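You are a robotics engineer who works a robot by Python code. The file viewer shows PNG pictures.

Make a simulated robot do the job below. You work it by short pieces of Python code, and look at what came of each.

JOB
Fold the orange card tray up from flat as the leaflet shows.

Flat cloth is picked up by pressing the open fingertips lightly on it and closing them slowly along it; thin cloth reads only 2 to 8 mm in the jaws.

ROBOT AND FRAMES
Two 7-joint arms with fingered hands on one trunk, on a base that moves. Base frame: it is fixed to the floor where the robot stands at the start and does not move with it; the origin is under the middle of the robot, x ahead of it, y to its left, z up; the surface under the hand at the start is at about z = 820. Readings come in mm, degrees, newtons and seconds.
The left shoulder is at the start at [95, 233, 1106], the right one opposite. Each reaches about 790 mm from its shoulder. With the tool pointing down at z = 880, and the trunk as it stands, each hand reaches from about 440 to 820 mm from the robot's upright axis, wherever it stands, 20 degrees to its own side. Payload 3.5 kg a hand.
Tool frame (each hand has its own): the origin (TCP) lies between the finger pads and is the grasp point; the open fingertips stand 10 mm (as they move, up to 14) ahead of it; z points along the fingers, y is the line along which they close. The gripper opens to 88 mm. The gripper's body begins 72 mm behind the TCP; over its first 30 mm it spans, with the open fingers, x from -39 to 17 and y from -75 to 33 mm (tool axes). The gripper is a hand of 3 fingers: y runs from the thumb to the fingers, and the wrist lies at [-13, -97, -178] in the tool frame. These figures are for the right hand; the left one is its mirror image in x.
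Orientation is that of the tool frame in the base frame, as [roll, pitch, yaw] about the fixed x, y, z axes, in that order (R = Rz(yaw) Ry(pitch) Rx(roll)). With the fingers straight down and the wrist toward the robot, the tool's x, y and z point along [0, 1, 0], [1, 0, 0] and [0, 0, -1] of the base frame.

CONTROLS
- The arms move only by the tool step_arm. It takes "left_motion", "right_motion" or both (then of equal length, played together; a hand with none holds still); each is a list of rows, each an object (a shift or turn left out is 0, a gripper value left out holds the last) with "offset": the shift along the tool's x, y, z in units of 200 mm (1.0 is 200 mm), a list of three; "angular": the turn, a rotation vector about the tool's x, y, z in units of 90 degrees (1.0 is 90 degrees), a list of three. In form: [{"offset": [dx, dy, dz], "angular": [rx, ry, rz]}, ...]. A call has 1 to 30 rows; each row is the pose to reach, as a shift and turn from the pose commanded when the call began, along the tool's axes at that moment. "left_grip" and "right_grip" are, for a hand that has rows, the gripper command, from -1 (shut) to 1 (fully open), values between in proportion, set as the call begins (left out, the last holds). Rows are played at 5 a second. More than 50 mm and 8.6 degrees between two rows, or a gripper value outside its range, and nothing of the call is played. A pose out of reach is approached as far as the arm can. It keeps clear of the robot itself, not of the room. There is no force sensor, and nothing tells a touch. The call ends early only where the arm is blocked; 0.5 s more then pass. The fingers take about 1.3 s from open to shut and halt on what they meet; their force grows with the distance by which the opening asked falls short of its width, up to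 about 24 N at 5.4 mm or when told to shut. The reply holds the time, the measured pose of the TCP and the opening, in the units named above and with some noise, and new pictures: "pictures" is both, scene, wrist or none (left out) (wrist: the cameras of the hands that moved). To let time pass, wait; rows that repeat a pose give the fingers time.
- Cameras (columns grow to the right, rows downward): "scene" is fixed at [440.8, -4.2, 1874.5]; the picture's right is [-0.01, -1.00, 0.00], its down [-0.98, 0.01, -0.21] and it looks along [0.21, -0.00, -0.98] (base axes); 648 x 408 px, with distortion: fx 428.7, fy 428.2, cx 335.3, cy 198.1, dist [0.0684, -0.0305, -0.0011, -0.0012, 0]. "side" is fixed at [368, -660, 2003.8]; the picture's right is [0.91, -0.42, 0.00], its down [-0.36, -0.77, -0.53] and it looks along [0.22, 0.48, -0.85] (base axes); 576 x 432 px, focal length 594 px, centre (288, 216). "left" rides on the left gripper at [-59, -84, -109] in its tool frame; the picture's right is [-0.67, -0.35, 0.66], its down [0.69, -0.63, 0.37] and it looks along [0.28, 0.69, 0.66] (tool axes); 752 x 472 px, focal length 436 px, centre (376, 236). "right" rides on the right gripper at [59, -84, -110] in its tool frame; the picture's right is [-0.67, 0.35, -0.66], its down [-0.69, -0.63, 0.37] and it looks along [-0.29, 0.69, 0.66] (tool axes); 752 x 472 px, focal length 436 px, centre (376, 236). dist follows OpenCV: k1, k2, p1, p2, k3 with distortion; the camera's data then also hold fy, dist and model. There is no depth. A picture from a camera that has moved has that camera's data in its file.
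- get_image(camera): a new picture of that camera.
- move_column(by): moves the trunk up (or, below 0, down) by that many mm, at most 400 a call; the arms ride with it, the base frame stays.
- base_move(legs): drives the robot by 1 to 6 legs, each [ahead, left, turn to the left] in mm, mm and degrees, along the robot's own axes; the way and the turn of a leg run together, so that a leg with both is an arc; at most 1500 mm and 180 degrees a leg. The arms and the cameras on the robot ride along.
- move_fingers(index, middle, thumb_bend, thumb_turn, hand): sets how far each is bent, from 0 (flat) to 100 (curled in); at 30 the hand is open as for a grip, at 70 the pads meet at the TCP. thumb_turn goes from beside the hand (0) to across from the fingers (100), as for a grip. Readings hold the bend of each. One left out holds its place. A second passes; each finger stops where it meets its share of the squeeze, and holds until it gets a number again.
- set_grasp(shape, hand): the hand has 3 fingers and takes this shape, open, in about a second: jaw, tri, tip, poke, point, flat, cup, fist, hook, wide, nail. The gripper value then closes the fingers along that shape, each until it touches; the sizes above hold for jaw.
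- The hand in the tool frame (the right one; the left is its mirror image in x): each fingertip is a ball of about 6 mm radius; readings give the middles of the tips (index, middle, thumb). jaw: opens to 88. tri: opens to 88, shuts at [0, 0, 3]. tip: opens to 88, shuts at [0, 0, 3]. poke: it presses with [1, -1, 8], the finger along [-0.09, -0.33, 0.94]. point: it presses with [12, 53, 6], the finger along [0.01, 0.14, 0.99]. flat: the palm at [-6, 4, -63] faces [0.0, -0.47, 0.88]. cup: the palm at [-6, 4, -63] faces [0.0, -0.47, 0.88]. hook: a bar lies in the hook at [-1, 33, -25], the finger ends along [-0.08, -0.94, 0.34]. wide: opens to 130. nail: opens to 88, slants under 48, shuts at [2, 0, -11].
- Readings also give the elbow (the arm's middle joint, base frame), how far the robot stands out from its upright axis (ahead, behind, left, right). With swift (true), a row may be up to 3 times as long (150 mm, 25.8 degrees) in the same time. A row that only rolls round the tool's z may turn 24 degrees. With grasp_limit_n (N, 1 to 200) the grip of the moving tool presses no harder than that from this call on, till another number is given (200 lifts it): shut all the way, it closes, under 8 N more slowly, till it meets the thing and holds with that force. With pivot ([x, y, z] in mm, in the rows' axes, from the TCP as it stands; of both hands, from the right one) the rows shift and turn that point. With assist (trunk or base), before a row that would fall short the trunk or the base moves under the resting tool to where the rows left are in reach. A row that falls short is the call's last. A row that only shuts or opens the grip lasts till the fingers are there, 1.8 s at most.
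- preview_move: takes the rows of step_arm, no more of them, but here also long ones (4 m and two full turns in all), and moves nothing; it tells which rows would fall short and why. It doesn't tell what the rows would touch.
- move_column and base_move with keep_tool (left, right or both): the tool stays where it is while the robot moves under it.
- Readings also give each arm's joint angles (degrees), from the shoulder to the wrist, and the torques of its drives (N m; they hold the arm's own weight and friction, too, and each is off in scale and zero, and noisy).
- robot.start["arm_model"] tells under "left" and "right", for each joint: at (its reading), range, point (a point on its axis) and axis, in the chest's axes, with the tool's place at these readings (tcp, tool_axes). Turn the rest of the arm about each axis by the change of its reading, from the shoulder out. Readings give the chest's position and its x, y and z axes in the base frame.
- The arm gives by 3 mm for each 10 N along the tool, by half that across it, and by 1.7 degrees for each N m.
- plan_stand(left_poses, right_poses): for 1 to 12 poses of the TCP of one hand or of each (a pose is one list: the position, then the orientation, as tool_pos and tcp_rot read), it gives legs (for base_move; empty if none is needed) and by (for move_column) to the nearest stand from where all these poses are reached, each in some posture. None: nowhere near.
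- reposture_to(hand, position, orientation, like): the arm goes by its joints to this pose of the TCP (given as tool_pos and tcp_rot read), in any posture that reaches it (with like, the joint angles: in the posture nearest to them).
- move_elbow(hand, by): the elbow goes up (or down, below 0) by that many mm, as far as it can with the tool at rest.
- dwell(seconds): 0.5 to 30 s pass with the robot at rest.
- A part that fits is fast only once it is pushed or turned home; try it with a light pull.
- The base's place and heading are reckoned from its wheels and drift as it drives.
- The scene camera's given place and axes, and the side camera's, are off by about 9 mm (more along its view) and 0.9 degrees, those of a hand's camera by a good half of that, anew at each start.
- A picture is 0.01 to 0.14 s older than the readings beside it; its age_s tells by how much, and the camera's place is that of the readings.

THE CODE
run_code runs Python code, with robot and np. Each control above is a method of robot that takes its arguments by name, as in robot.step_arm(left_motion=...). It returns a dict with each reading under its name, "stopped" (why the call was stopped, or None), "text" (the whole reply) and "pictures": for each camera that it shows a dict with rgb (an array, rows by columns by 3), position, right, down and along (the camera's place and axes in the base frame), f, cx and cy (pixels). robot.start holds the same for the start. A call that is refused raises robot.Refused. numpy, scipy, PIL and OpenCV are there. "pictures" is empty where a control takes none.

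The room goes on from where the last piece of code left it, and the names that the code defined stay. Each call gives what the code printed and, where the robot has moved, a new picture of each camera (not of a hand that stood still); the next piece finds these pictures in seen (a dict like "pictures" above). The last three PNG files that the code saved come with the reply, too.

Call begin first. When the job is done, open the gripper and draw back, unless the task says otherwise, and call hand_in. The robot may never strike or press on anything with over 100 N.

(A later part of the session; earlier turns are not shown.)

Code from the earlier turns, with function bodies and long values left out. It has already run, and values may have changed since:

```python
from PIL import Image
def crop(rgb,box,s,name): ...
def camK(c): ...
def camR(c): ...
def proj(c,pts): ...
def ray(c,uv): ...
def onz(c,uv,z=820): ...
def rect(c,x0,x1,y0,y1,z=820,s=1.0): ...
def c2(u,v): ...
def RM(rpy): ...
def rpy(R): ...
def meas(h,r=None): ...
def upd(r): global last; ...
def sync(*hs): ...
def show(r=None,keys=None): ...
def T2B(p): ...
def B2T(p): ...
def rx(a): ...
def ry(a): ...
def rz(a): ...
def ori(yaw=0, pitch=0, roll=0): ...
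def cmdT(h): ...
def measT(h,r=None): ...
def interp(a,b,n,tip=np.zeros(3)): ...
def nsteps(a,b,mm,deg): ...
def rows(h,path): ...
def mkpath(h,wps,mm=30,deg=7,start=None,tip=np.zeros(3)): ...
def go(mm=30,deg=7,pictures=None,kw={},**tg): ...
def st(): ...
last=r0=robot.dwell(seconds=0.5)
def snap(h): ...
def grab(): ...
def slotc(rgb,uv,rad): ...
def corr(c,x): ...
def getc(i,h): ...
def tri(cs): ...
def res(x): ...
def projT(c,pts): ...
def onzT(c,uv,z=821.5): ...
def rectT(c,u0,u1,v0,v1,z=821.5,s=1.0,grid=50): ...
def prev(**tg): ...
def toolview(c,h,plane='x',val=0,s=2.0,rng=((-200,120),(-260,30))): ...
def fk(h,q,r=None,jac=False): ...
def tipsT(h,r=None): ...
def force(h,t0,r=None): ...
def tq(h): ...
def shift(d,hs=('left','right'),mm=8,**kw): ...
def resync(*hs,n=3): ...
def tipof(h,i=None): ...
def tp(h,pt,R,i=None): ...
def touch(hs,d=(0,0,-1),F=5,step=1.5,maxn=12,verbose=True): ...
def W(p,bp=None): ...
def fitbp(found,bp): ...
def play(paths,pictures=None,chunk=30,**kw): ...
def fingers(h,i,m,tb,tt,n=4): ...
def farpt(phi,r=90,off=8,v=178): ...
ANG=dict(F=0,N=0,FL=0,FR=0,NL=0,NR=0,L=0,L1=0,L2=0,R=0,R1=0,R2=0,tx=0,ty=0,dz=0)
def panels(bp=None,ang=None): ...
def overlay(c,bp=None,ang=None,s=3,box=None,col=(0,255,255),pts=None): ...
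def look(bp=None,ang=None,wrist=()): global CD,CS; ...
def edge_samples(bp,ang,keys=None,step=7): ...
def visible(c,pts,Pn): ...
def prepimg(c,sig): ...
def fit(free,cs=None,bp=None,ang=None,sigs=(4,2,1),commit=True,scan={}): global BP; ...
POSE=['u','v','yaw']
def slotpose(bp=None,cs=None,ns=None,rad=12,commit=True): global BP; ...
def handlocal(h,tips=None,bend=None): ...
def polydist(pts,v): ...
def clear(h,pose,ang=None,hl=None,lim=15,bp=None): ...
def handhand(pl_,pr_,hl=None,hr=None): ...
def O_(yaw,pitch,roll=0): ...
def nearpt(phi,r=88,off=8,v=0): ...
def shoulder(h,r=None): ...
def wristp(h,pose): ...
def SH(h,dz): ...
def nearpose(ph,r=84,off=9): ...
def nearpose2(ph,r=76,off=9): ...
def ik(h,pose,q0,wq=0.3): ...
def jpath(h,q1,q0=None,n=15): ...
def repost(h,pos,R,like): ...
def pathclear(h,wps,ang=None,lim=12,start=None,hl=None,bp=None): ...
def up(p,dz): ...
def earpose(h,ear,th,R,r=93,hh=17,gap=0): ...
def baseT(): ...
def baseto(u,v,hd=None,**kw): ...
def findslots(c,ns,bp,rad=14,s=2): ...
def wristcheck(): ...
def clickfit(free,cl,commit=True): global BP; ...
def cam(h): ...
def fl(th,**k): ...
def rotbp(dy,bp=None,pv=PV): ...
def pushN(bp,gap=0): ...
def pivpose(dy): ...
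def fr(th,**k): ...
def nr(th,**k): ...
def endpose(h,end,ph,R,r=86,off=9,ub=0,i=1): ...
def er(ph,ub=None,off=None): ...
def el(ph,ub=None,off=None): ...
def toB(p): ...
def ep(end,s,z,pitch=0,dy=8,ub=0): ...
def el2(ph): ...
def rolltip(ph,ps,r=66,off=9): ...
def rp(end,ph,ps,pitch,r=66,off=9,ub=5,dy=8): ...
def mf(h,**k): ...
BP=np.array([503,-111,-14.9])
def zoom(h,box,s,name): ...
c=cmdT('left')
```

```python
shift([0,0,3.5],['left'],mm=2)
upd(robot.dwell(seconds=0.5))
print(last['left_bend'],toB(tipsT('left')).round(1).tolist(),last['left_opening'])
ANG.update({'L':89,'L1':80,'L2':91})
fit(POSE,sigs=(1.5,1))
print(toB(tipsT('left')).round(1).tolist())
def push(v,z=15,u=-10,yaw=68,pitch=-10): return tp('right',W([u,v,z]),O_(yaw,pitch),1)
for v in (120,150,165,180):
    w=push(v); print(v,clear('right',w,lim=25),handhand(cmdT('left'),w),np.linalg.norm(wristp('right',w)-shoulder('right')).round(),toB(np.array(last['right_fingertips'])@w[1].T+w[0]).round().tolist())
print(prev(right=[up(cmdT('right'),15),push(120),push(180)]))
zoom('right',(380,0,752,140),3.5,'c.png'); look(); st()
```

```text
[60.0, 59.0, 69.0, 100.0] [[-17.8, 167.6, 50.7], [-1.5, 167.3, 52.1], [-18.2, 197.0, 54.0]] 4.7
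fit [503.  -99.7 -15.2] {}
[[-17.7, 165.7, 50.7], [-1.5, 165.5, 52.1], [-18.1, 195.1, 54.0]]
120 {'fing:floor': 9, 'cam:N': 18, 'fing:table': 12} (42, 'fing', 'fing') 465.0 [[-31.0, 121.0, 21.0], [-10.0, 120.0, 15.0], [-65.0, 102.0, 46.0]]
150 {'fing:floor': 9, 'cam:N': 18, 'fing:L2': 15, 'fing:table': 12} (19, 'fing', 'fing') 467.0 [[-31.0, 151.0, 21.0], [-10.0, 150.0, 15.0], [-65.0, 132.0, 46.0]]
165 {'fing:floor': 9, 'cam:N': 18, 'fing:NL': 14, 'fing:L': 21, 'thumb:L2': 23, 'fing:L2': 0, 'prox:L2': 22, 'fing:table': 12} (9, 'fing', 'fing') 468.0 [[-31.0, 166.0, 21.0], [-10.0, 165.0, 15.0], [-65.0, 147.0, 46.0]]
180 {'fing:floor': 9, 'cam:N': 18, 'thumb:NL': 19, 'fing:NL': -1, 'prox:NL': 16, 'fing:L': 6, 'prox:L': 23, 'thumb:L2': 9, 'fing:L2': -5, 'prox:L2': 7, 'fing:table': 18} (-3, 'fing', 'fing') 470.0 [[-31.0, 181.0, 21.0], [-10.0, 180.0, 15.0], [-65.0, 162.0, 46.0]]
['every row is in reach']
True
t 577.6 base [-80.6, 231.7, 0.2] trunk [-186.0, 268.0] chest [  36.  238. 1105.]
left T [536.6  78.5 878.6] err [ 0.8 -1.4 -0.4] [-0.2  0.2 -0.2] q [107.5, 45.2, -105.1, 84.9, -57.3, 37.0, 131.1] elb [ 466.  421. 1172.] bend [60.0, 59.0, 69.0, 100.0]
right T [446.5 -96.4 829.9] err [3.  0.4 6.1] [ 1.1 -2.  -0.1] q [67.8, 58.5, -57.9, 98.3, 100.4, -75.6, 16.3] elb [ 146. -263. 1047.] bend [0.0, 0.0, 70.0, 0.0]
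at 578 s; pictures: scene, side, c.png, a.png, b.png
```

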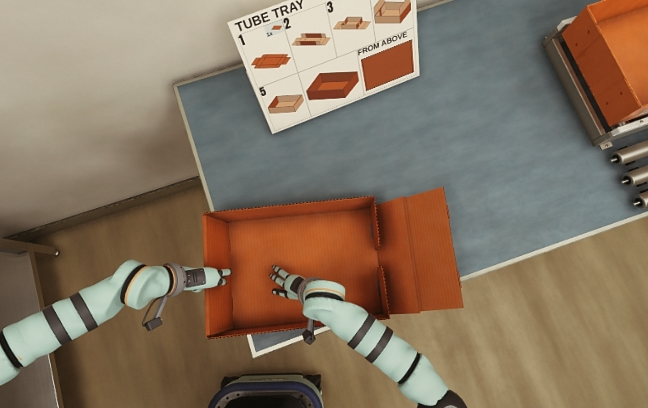

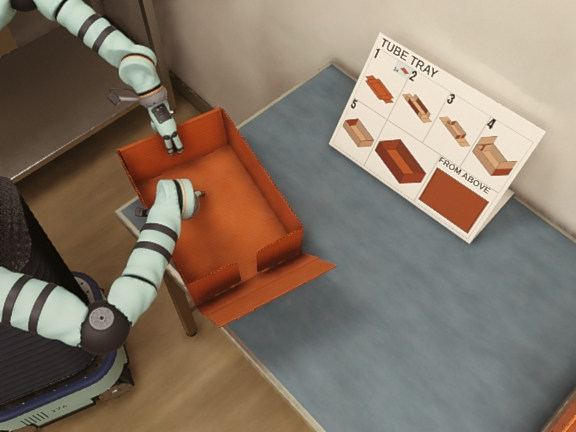

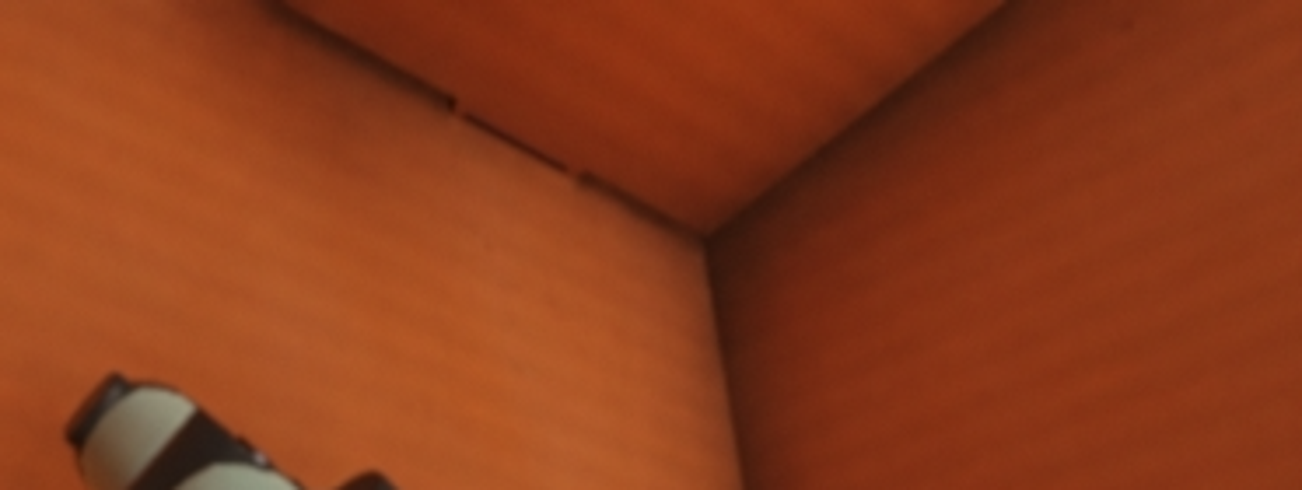

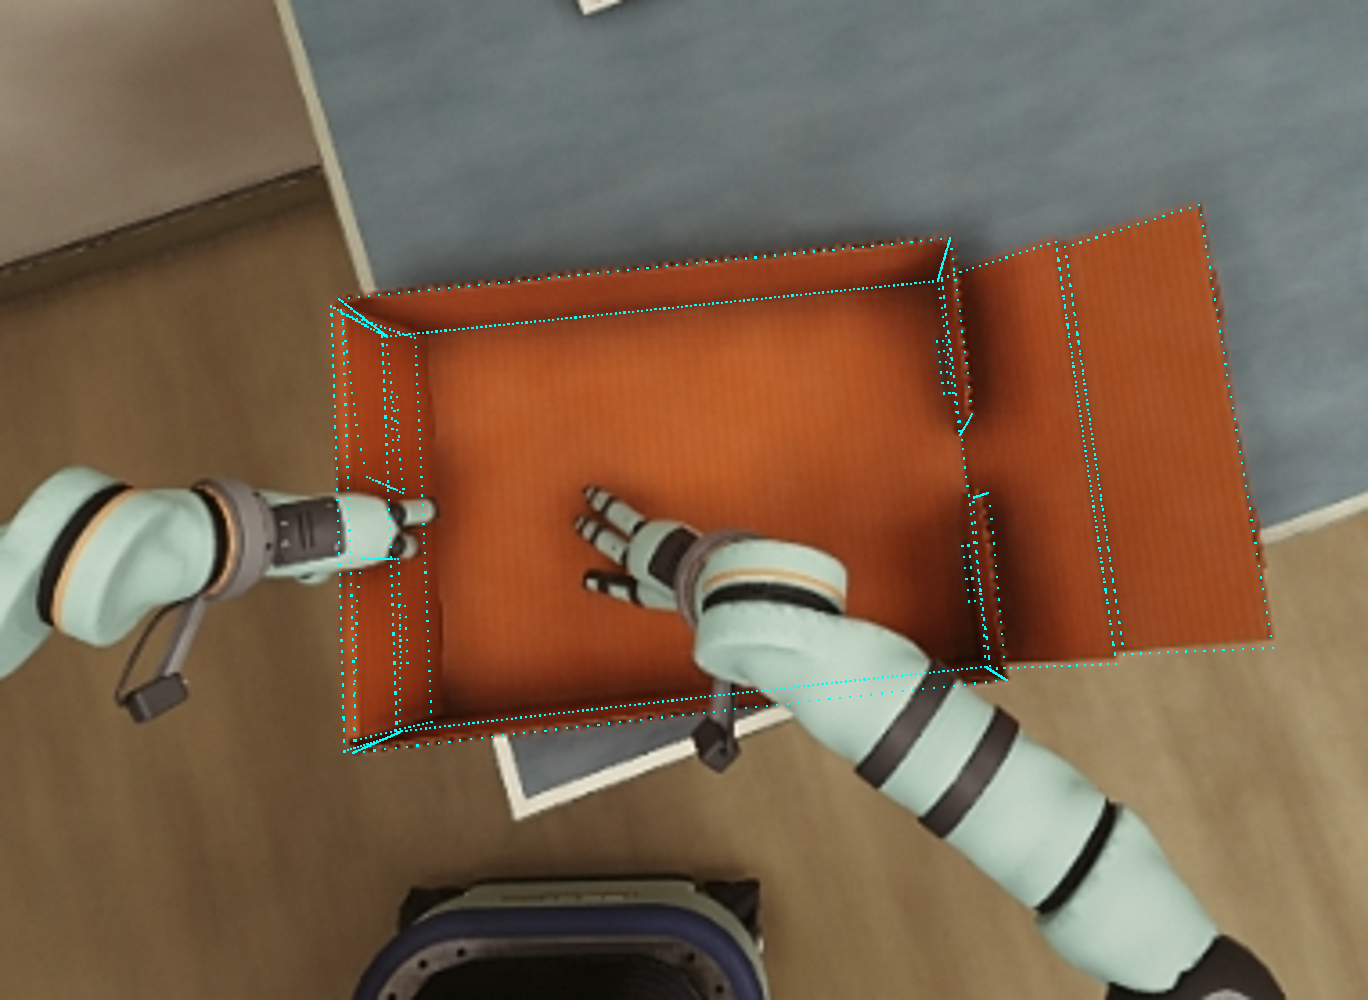

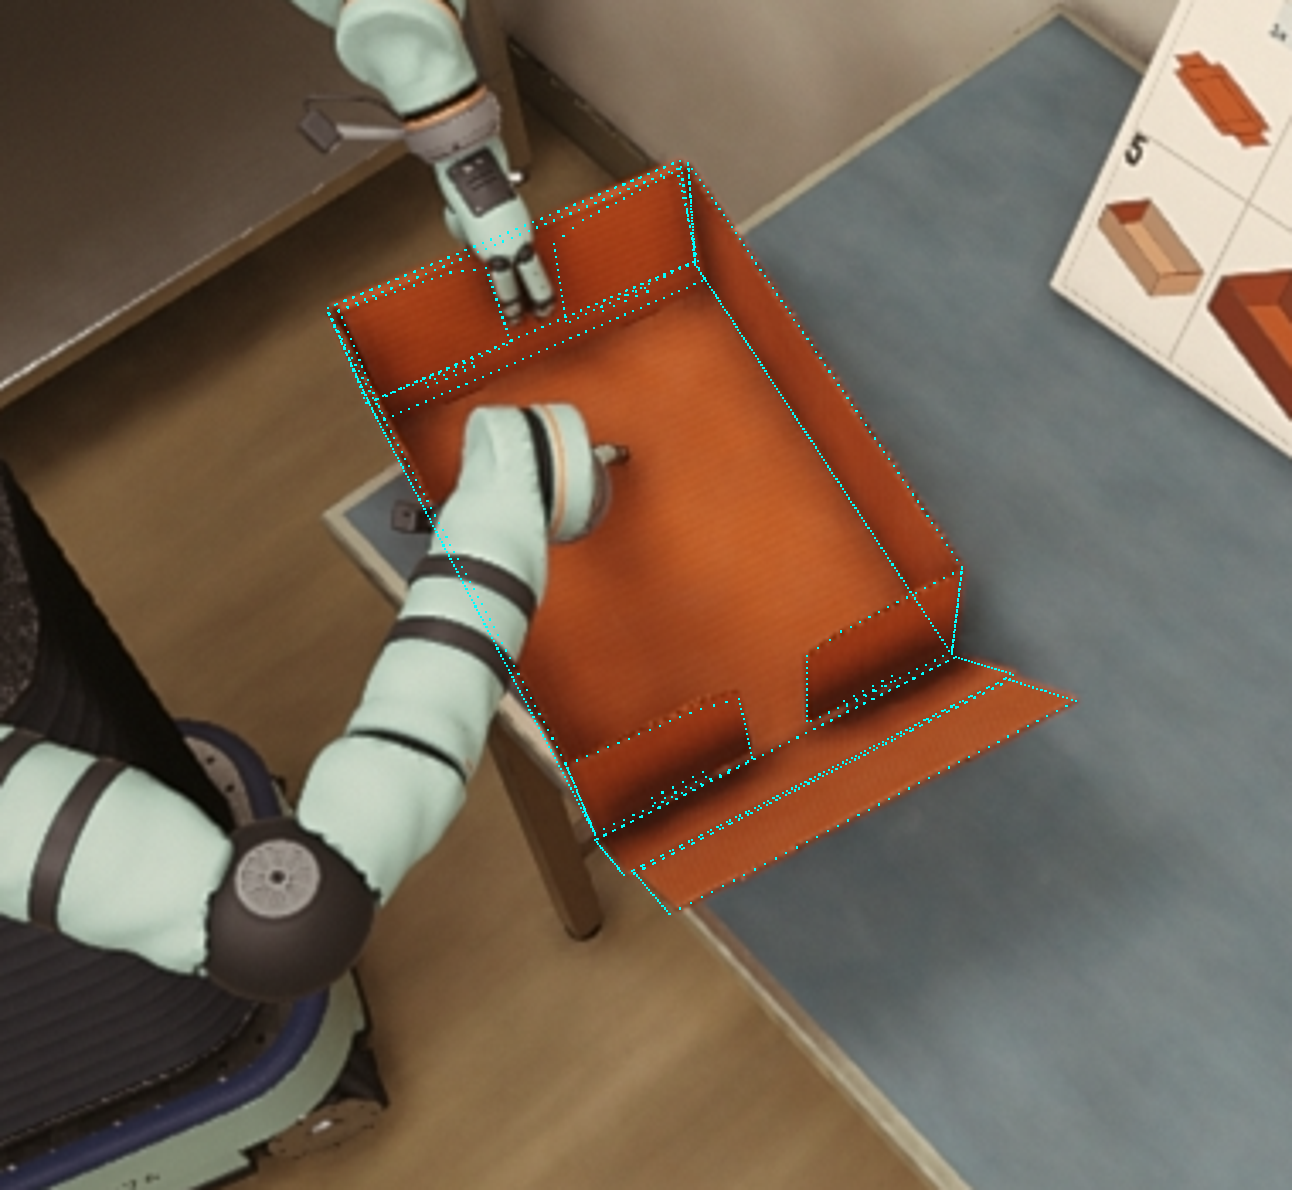

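```python
ANG.update({'L':89,'L1':80,'L2':87})
def push(v,z=12,u=-8,yaw=68,pitch=-2,roll=15): return tp('right',W([u,v,z]),O_(yaw,pitch,roll),1)
for kw in [dict(),dict(pitch=2,roll=20),dict(pitch=3,roll=20,yaw=75),dict(pitch=0,roll=10,yaw=78),dict(pitch=5,roll=10,yaw=85),dict(pitch=5,roll=25,yaw=80)]:
    for v in (150,178):
        w=push(v,**kw); print(kw,v,{k:x for k,x in clear('right',w,lim=25).items() if not k.startswith('fing')},handhand(cmdT('left'),w),np.linalg.norm(wristp('right',w)-shoulder('right')).round(),toB(np.array(last['right_fingertips'])@w[1].T+w[0]).round().tolist())
    q,e=ik('right',w,np.array(last['right_joint angles'])); P=fk('right',q)[2]; print('   q',q.round(),e.round(1),'elbow',toB(P[3]).round(),'wrist',toB(P[5]).round())
```

```text
{} 150 {'cam:N': 12} (20, 'fing', 'fing') 504.0 [[-27.0, 150.0, 22.0], [-8.0, 150.0, 12.0], [-56.0, 125.0, 48.0]]
{} 178 {'cam:N': 12, 'thumb:L2': 13, 'prox:L2': 11} (2, 'fing', 'fing') 505.0 [[-27.0, 178.0, 22.0], [-8.0, 178.0, 12.0], [-56.0, 153.0, 48.0]]
   q [ 68.  40. -53.  80. 118. -79.  -4.] 0.0 elbow [-262. -179.  174.] wrist [-32.  -6. 174.]
{'pitch': 2, 'roll': 20} 150 {'cam:N': 7} (20, 'fing', 'fing') 513.0 [[-27.0, 149.0, 23.0], [-8.0, 150.0, 12.0], [-55.0, 122.0, 48.0]]
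{'pitch': 2, 'roll': 20} 178 {'cam:N': 7, 'thumb:L2': 15, 'prox:L2': 14} (3, 'fing', 'fing') 513.0 [[-27.0, 177.0, 23.0], [-8.0, 178.0, 12.0], [-55.0, 150.0, 48.0]]
   q [ 65.  39. -50.  77. 122. -79.  -7.] 0.0 elbow [-268. -177.  160.] wrist [-28. -20. 157.]
{'pitch': 3, 'roll': 20, 'yaw': 75} 150 {'cam:N': 21} (22, 'fing', 'fing') 536.0 [[-27.0, 147.0, 23.0], [-8.0, 150.0, 12.0], [-52.0, 117.0, 48.0]]
{'pitch': 3, 'roll': 20, 'yaw': 75} 178 {'cam:N': 21, 'thumb:L2': 21, 'prox:L2': 16} (4, 'fing', 'fing') 536.0 [[-27.0, 175.0, 23.0], [-8.0, 178.0, 12.0], [-52.0, 145.0, 48.0]]
   q [ 66.  35. -48.  69. 128. -87. -15.] 0.0 elbow [-258. -159.  160.] wrist [ -5. -24. 154.]
{'pitch': 0, 'roll': 10, 'yaw': 78} 150 {'cam:N': 15} (23, 'fing', 'fing') 521.0 [[-28.0, 146.0, 20.0], [-8.0, 150.0, 12.0], [-55.0, 117.0, 44.0]]
{'pitch': 0, 'roll': 10, 'yaw': 78} 178 {'cam:N': 15, 'thumb:L2': 20, 'prox:L2': 14} (5, 'fing', 'fing') 521.0 [[-28.0, 174.0, 20.0], [-8.0, 178.0, 12.0], [-55.0, 145.0, 44.0]]
   q [ 68.  37. -50.  74. 120. -83. -17.] 0.0 elbow [-257. -166.  170.] wrist [-16. -10. 171.]
{'pitch': 5, 'roll': 10, 'yaw': 85} 150 {} (27, 'fing', 'fing') 544.0 [[-27.0, 143.0, 19.0], [-8.0, 150.0, 12.0], [-51.0, 109.0, 40.0]]
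{'pitch': 5, 'roll': 10, 'yaw': 85} 178 {'prox:L2': 18} (9, 'fing', 'fing') 543.0 [[-27.0, 171.0, 19.0], [-8.0, 178.0, 12.0], [-51.0, 137.0, 40.0]]
   q [ 67.  34. -46.  66. 126. -89. -29.] 0.0 elbow [-255. -150.  159.] wrist [  3. -23. 154.]
{'pitch': 5, 'roll': 25, 'yaw': 80} 150 {} (23, 'fing', 'fing') 564.0 [[-25.0, 145.0, 24.0], [-8.0, 150.0, 12.0], [-46.0, 112.0, 49.0]]
{'pitch': 5, 'roll': 25, 'yaw': 80} 178 {'prox:L2': 18} (4, 'fing', 'fing') 564.0 [[-25.0, 173.0, 24.0], [-8.0, 178.0, 12.0], [-46.0, 140.0, 49.0]]
   q [ 69.  30. -45.  56. 136. -98. -18.] 0.0 elbow [-247. -133.  160.] wrist [ 21. -29. 142.]
at 578 s; pictures: none, as the robot has not moved
```

```python
tipR=np.array(last['right_fingertips'][1])
def push(v,z=13,u=-11,yaw=78,pitch=0,roll=10):
    R=O_(yaw,pitch,roll); return (W([u,v,z])-R@tipR,R)
shift([0,0,8],['right'],mm=2); shift([0,0,12],['right'],mm=5)
wp=[push(100,z=22),push(140)]
print(pathclear('right',wp,lim=20))
if prev(right=wp+[push(185)]):
    go(right=wp,mm=15,deg=5)
    go(right=push(146),mm=3)
    tR=tq('right'); tL=tq('left')
    zoom('right',(0,0,752,472),1.6,'a.png')
    for v in range(149,176,3):
        go(right=push(v),mm=3)
        fr=force('right',tR)@rz(BP[2]); fl=force('left',tL)@rz(BP[2]); tl=toB(tipsT('left')); tr=toB(tipsT('right'))
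        print(v,'FR',fr.round(1),'FL',fl.round(1),'Rtips',tr[:2,1:].round(1).tolist(),last['right_bend'][:2],'Ltips',tl[:,1].round(1))
        if abs(fr[1])>18: break
    zoom('right',(0,0,752,472),1.6,'b.png'); zoom('side',(100,90,260,220),7,'c.png')
    st()
```

```text
{'fing:floor': 1, 'fing:table': 3, 'cam:N': 13}
['every row is in reach']
149 FR [-0.1 -0.5  0.6] FL [-0.1  0.3 -0.2] Rtips [[145.2, 28.5], [147.6, 18.3]] [0.0, 1.0] Ltips [169.1 167.7 194.8]
152 FR [ 0.  -0.3  0.1] FL [-0.3  0.4 -0.4] Rtips [[149.1, 28.6], [151.1, 18.8]] [0.0, 1.0] Ltips [169.1 167.7 193.6]
155 FR [-0.2 -0.1 -0.1] FL [-0.8  0.4 -0.4] Rtips [[152.3, 28.7], [153.6, 17.3]] [0.0, 1.0] Ltips [169.  167.8 193.5]
158 FR [-0.3 -0.1 -0.1] FL [-1.   0.1  0.1] Rtips [[153.9, 30.9], [154.4, 20.9]] [0.0, 1.0] Ltips [169.1 167.9 193.6]
161 FR [-0.2 -2.2 -0.4] FL [-1.1  1.6 -0.2] Rtips [[157.6, 29.8], [158.4, 18.3]] [0.0, 2.0] Ltips [169.2 168.4 194.1]
164 FR [-0.8 -4.4  0.2] FL [ 0.1  3.4 -1. ] Rtips [[161.0, 28.5], [162.6, 22.0]] [0.0, 2.0] Ltips [172.3 171.  194.2]
167 FR [ 0.  -5.5  0.1] FL [-0.8  6.9 -0.6] Rtips [[163.4, 28.9], [166.1, 21.5]] [0.0, 1.0] Ltips [172.9 171.  192.8]
170 FR [-0.6 -6.4  0.6] FL [-0.6  7.1 -0.6] Rtips [[165.5, 29.4], [169.3, 21.5]] [0.0, 0.0] Ltips [174.  172.3 190.4]
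173 FR [ 0.2 -7.4  1. ] FL [-0.4  9.  -1.3] Rtips [[167.1, 30.3], [169.9, 22.2]] [0.0, 0.0] Ltips [174.4 173.8 191. ]
t 591.3 base [-80.6, 231.6, 0.2] trunk [-186.0, 268.0] chest [  36.  238. 1105.]
left T [538.2  80.5 878.7] err [ 2.4  0.7 -0.3] [0.1 0.2 0.1] q [107.8, 45.4, -105.5, 85.1, -57.5, 36.9, 131.6] elb [ 471.  421. 1175.] bend [67.0, 66.0, 68.0, 100.0]
right T [488.8  -5.6 827.6] err [ 2.4 -2.2  7.1] [ 1.  -1.5 -0.7] q [68.3, 41.2, -52.1, 78.4, 121.5, -79.4, -17.8] elb [ 203. -209.  999.] bend [0.0, 0.0, 70.0, 0.0]
at 591 s; pictures: scene, right, side, a.png, b.png, c.png
```

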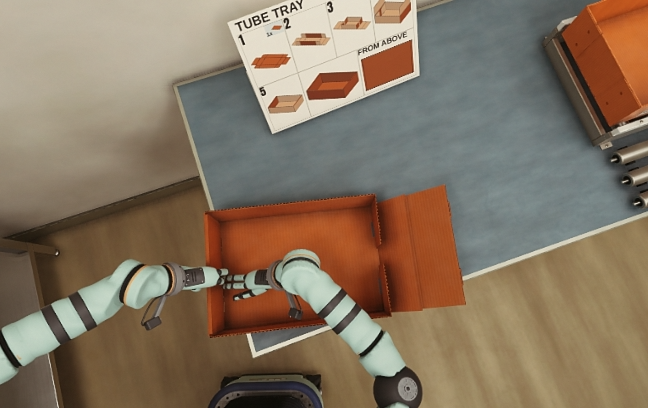

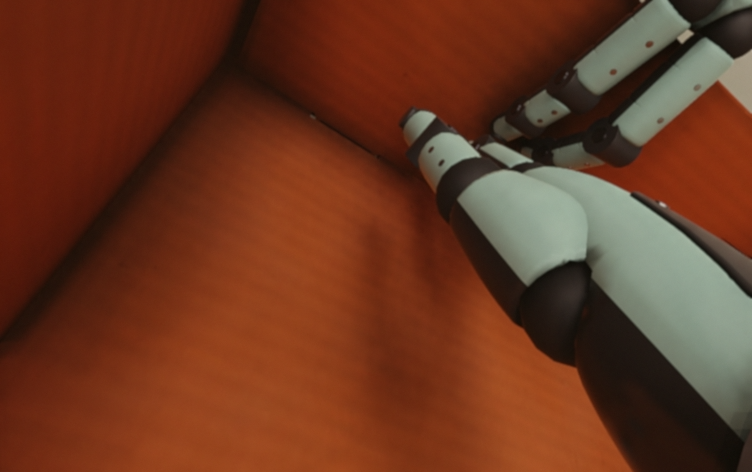

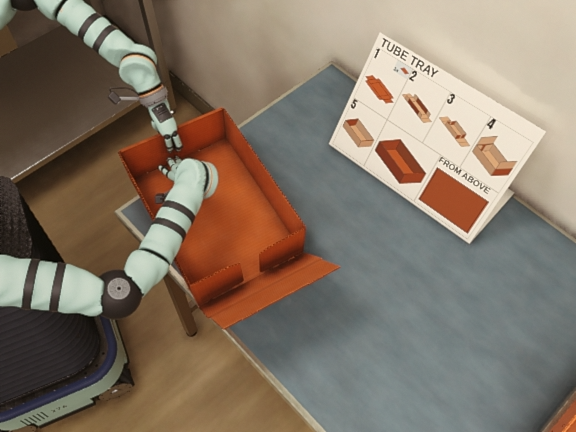

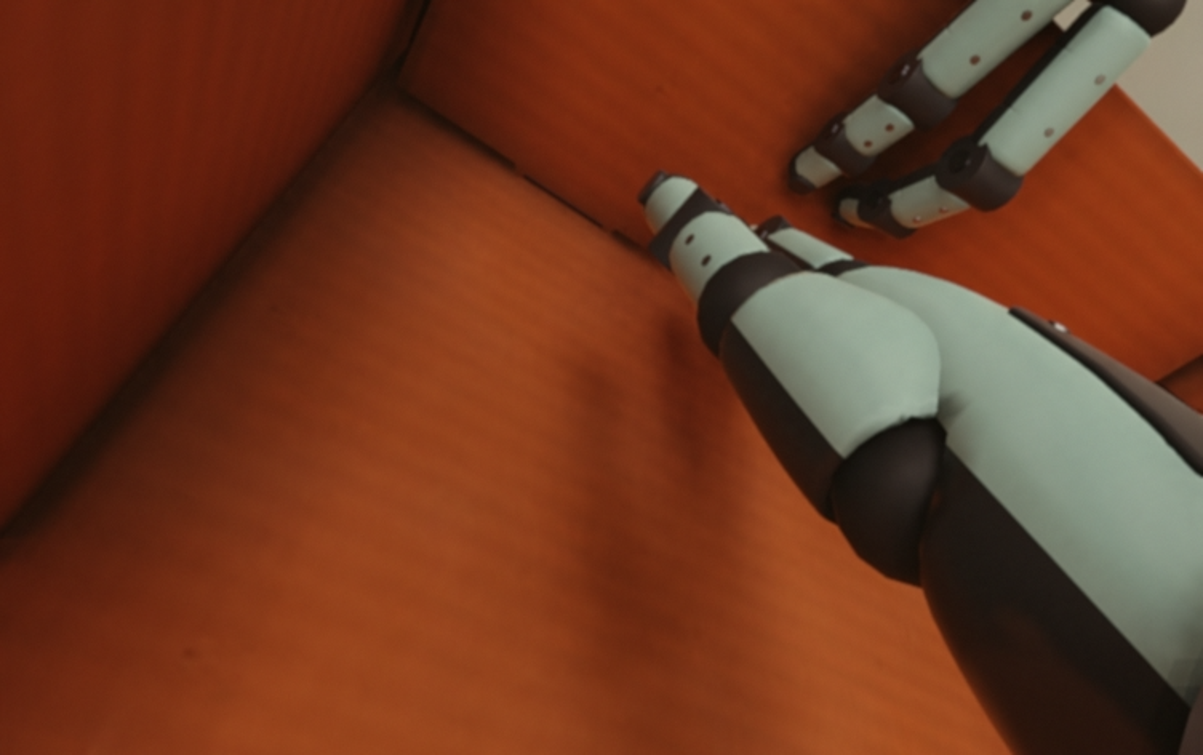

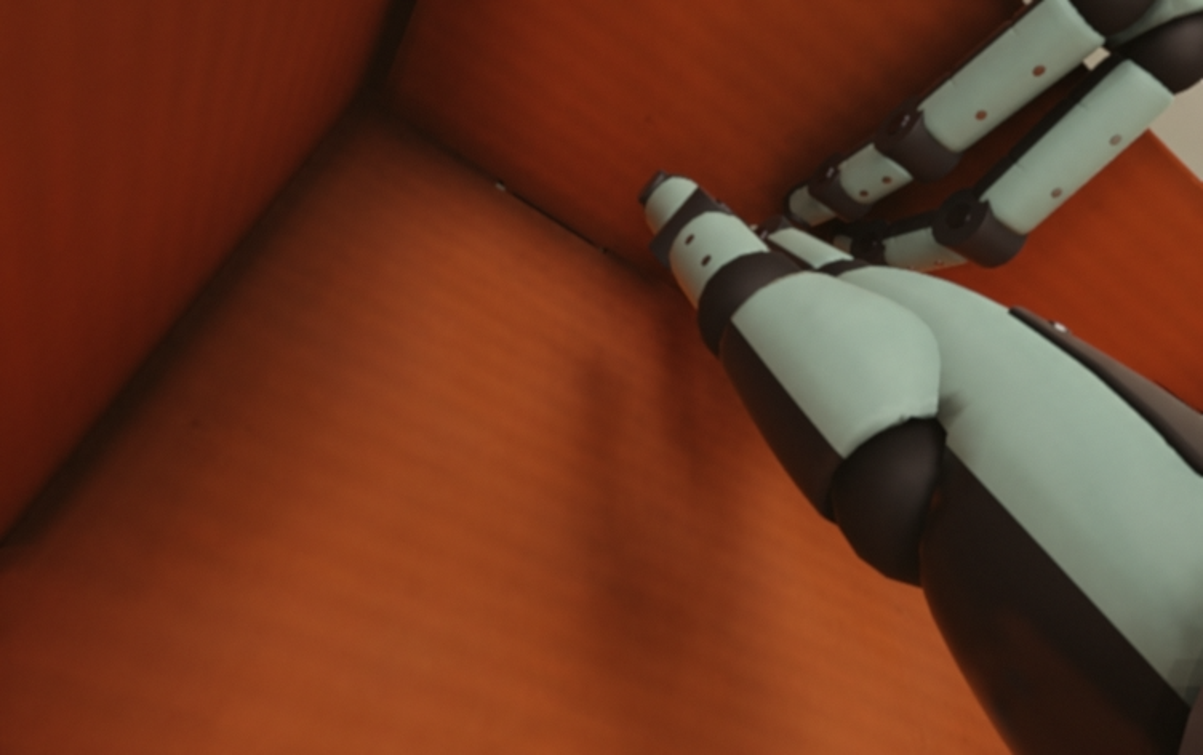

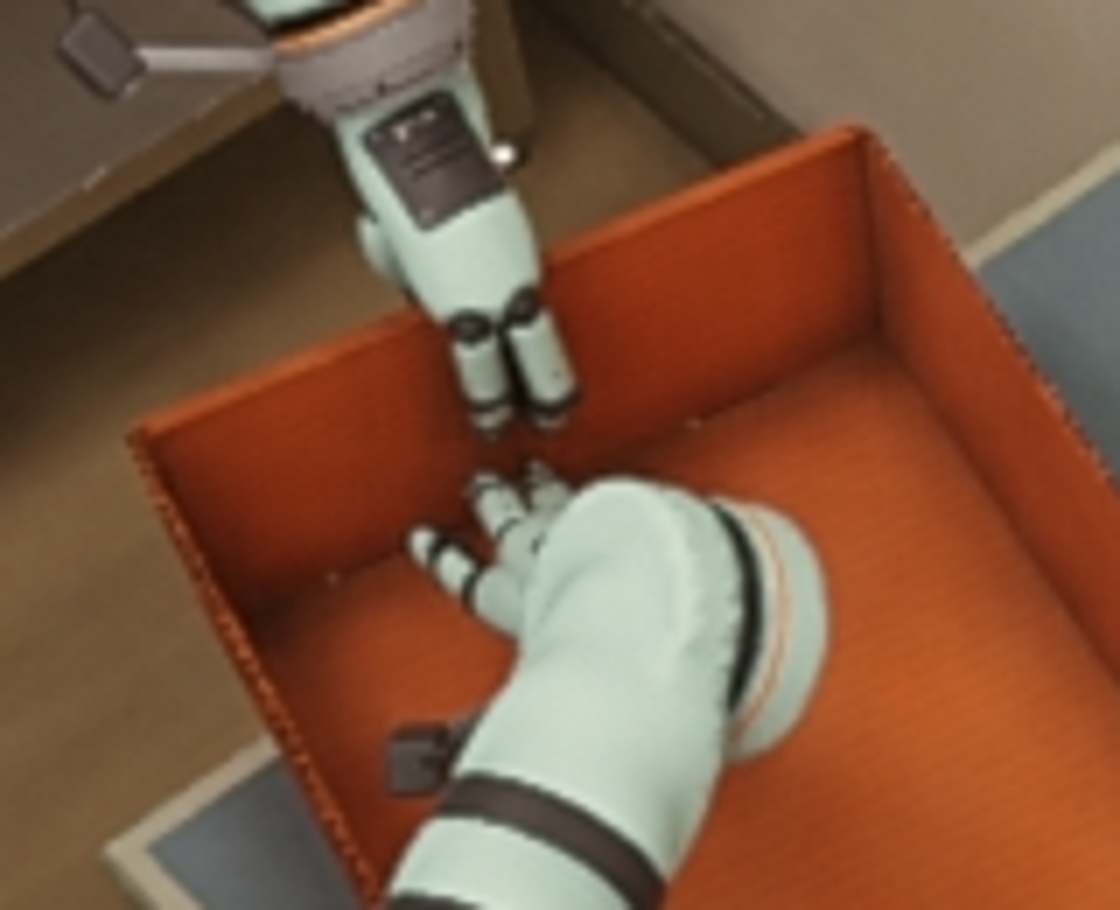

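```python
for v in (175,177):
    go(right=push(v),mm=3)
    fr=force('right',tR)@rz(BP[2]); fl=force('left',tL)@rz(BP[2]); tl=toB(tipsT('left')); tr=toB(tipsT('right'))
    print(v,'FR',fr.round(1),'FL',fl.round(1),'Rtips',tr[:2,1:].round(1).tolist(),last['right_bend'][:2],'Ltips',tl[:,1].round(1))
zoom('right',(200,20,500,200),4.5,'a.png')
go(right=[push(165),push(150)],mm=4)
print(toB(tipsT('left')).round(1).tolist(),last['left_opening'])
c=cmdT('left')
play({'left':[c]*3},left_grip=-0.75); print(toB(tipsT('left')).round(1).tolist(),last['left_opening'])
play({'left':[c]*3},left_grip=-0.4); print(toB(tipsT('left')).round(1).tolist(),last['left_opening'])
upd(robot.dwell(seconds=1))
zoom('right',(200,20,500,200),4.5,'b.png'); zoom('side',(100,90,260,220),7,'c.png')
```

```text
175 FR [ 0.  -9.4  1.1] FL [-1.2 11.6 -0.4] Rtips [[170.1, 31.1], [172.1, 21.2]] [0.0, 1.0] Ltips [176.7 175.8 191.7]
177 FR [  0.2 -10.7   0.3] FL [-0.9 12.1 -0.3] Rtips [[171.1, 30.4], [172.5, 24.5]] [0.0, 2.0] Ltips [176.4 175.9 191.8]
[[-18.7, 172.0, 53.6], [-3.6, 171.9, 54.8], [-16.9, 187.1, 55.8]] 2.9
[[-17.4, 170.1, 55.3], [-3.3, 172.5, 54.7], [-16.0, 194.4, 55.3]] 11.5
[[-16.3, 163.1, 55.3], [-2.6, 164.3, 55.3], [-17.8, 202.3, 54.7]] 26.0
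at 599 s; pictures: scene, right, left, side, a.png, b.png, c.png
```

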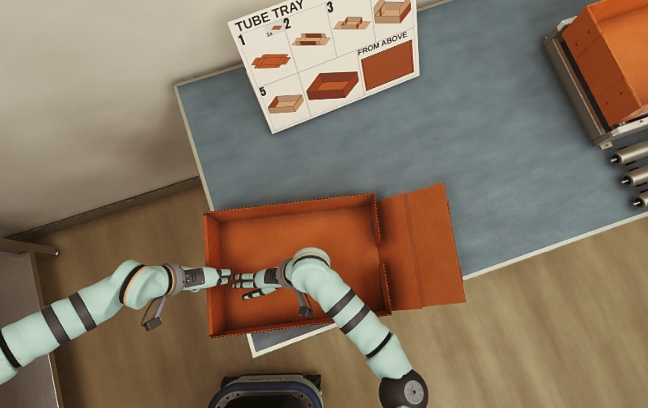

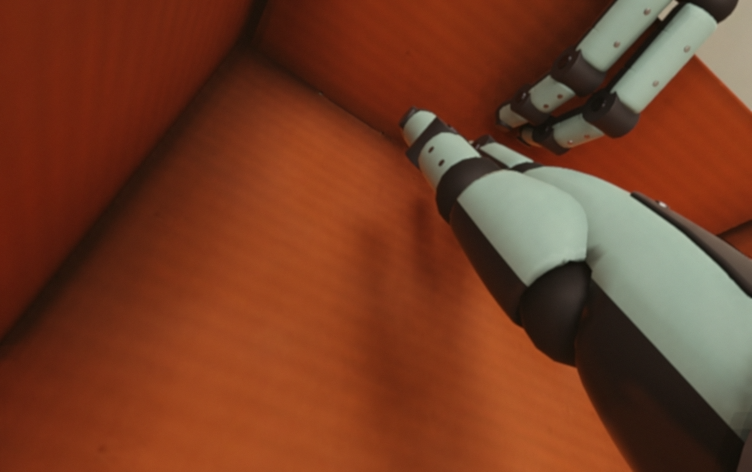

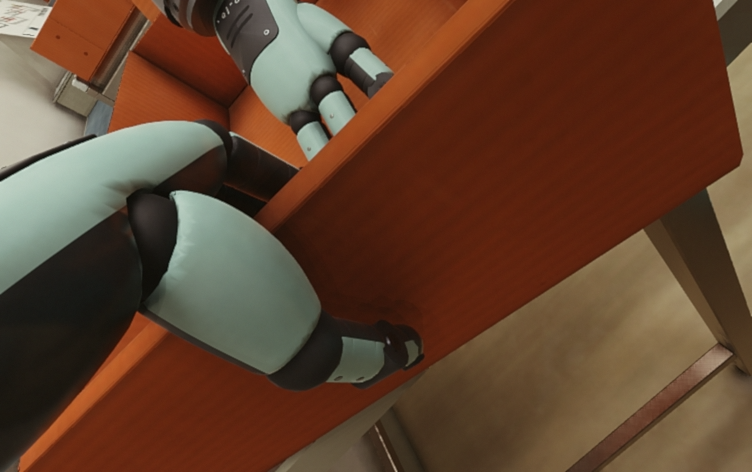

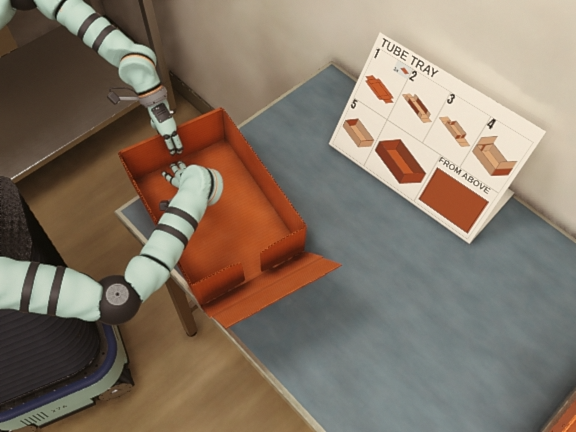

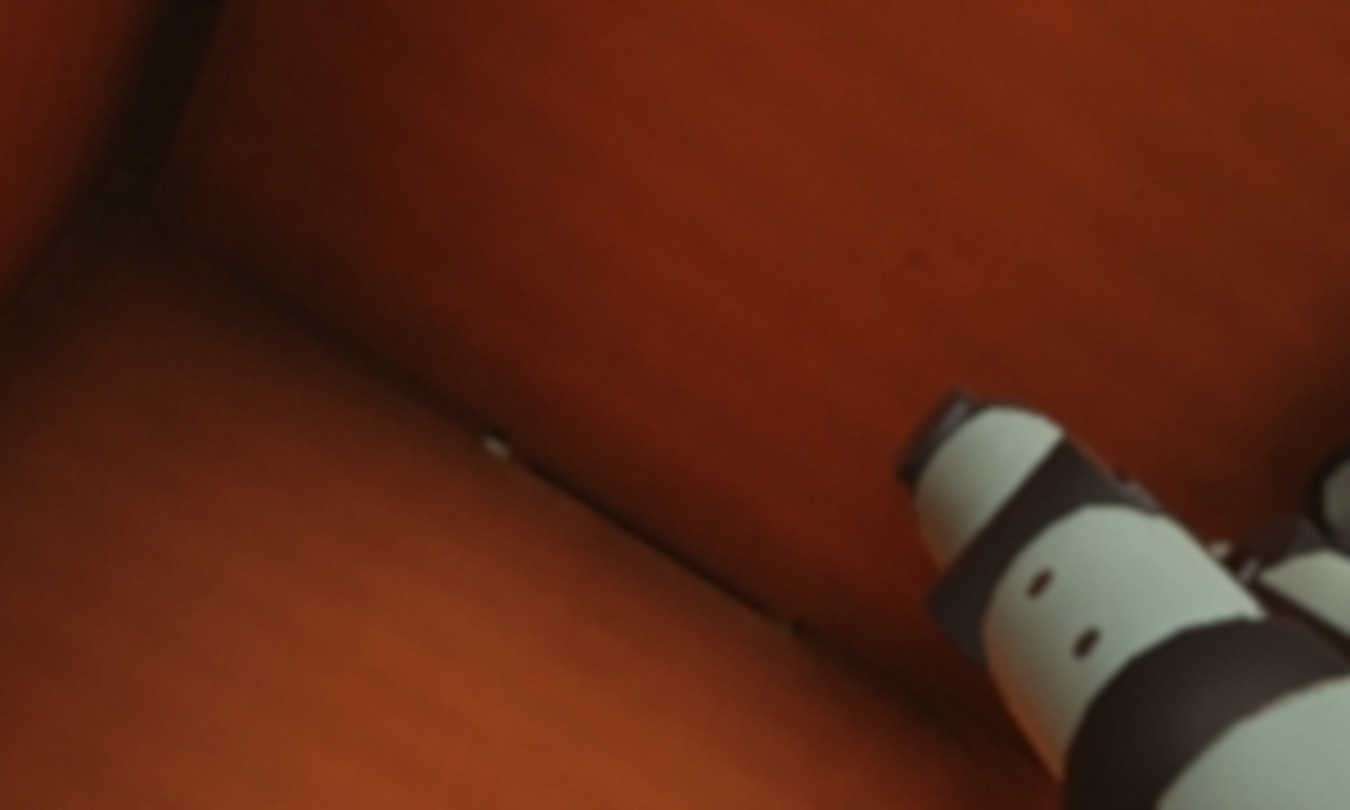

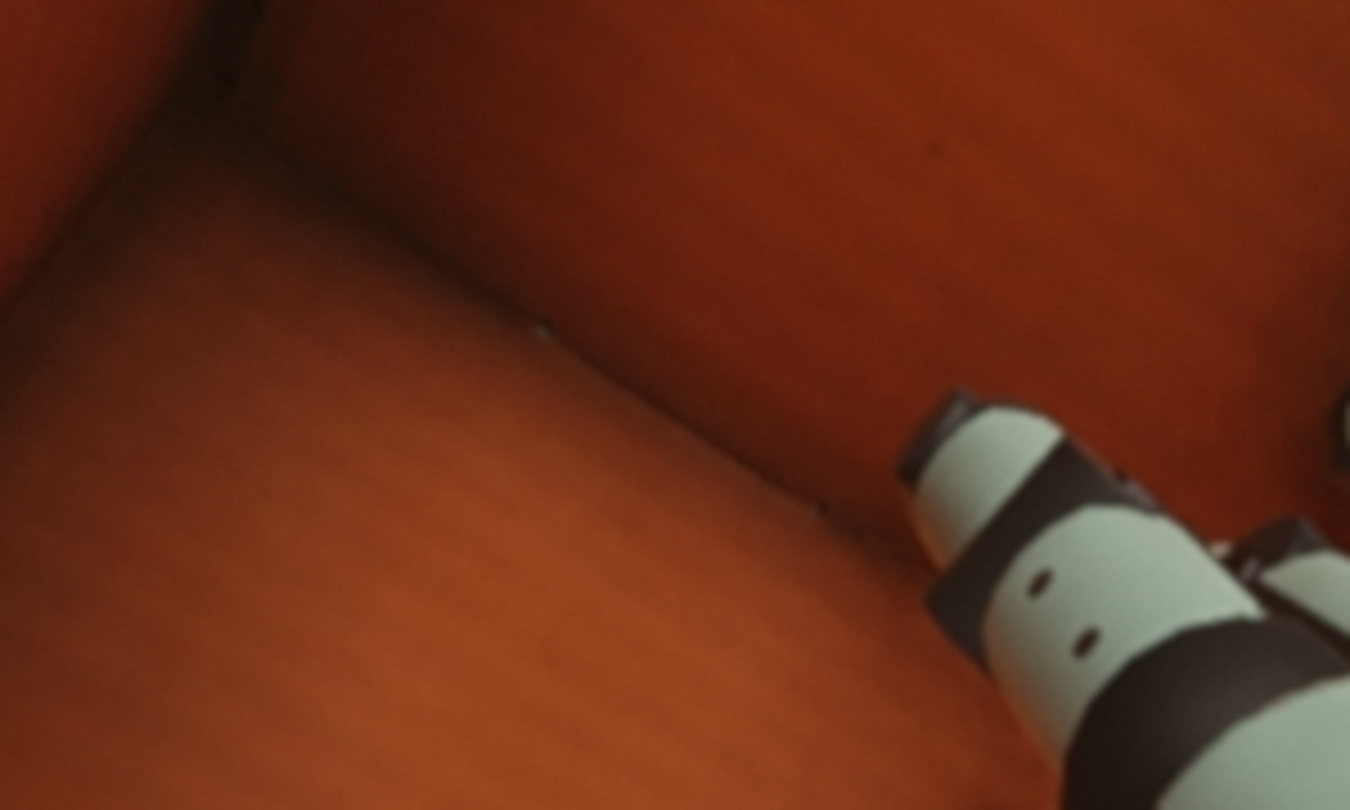

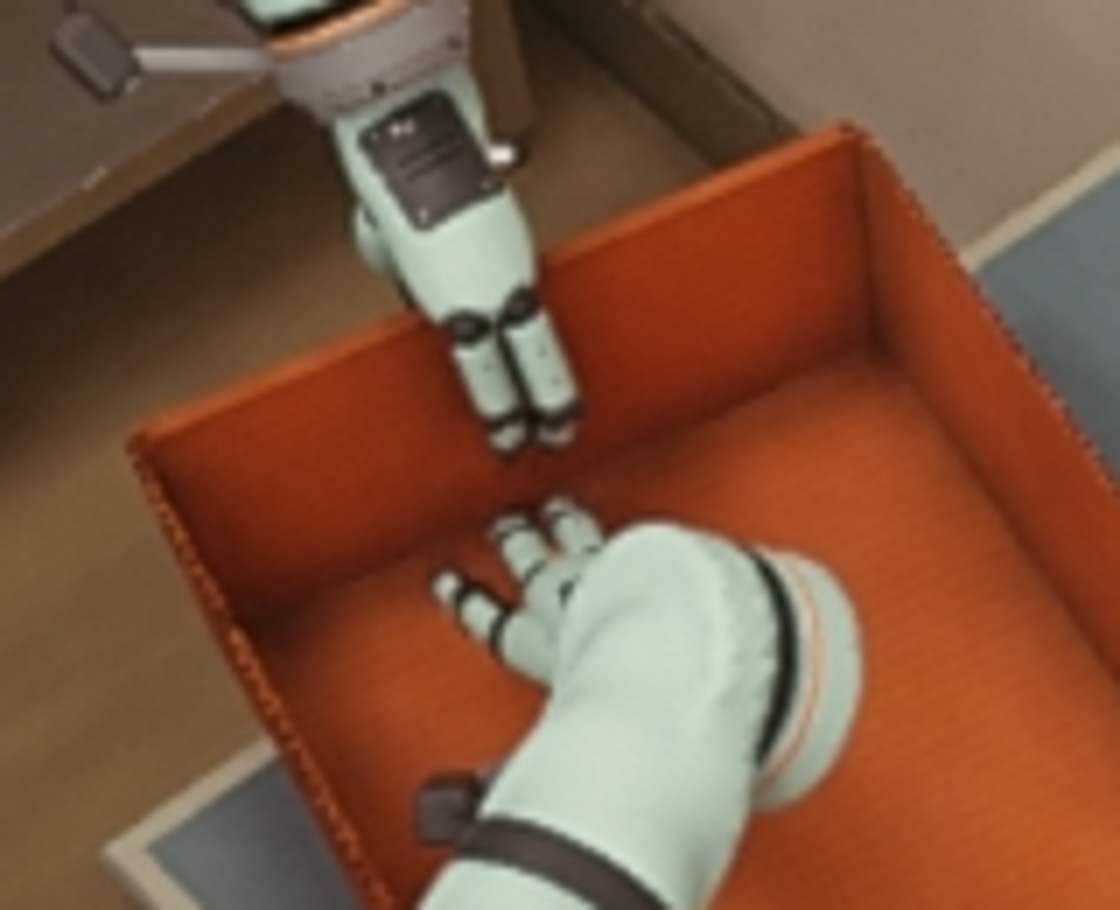

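```python
ANG.update({'L':90,'L1':90,'L2':90})
BP=np.array([504,-108,-14.3]); fit(POSE,sigs=(2,1))
c=cmdT('left'); play({'left':[c]*3},left_grip=0.2)
r1=push(110,z=30); r2=tp('right',W([0,60,250]),O_(55,-10),1)
l1=up(cmdT('left'),90); l2=(W([-20,230,250]),O_(-65,-5))
print(pathclear('right',[r1,up(r1,120),r2],lim=15),pathclear('left',[l1,l2],lim=15))
if prev(right=[r1,up(r1,120),r2]) and prev(left=[l1,l2]):
    go(right=r1,mm=15); go(left=[l1,l2],mm=20); go(right=[up(r1,120),r2],mm=25)
fit(POSE+['R','FR','NR','F','N'],sigs=(2,1)); look(wrist=('left','right')); st()
```

```text
fit [ 506.2 -103.7  -14. ] {}
{'fing:floor': 12, 'cam:N': 13, 'fing:table': 15} {}
['every row is in reach']
['every row is in reach']
fit [ 504.5 -103.   -13.4] {'R': 50.9, 'FR': 88.6, 'NR': 88.3, 'F': 85.7, 'N': 89.8}
t 606.6 base [-80.6, 231.7, 0.2] trunk [-186.0, 268.0] chest [  36.  239. 1107.]
left T [ 543.4  126.6 1071.9] err [1.2 2.3 0.4] [-0.3 -0.1 -0. ] q [134.9, 56.9, -112.0, 91.3, -60.2, 54.0, 152.2] elb [ 415.  467. 1304.] bend [46.0, 46.0, 47.0, 100.0]
right T [ 441.6 -101.2 1074.6] err [-5.4 -3.3  4.3] [ 0.6 -1.6 -0.1] q [93.6, 68.1, -53.4, 95.0, 134.1, -96.5, 19.0] elb [ 147. -263. 1172.] bend [0.0, 0.0, 70.0, 0.0]
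at 607 s; pictures: scene, right, left, side, a.png, b.png, c.png
```

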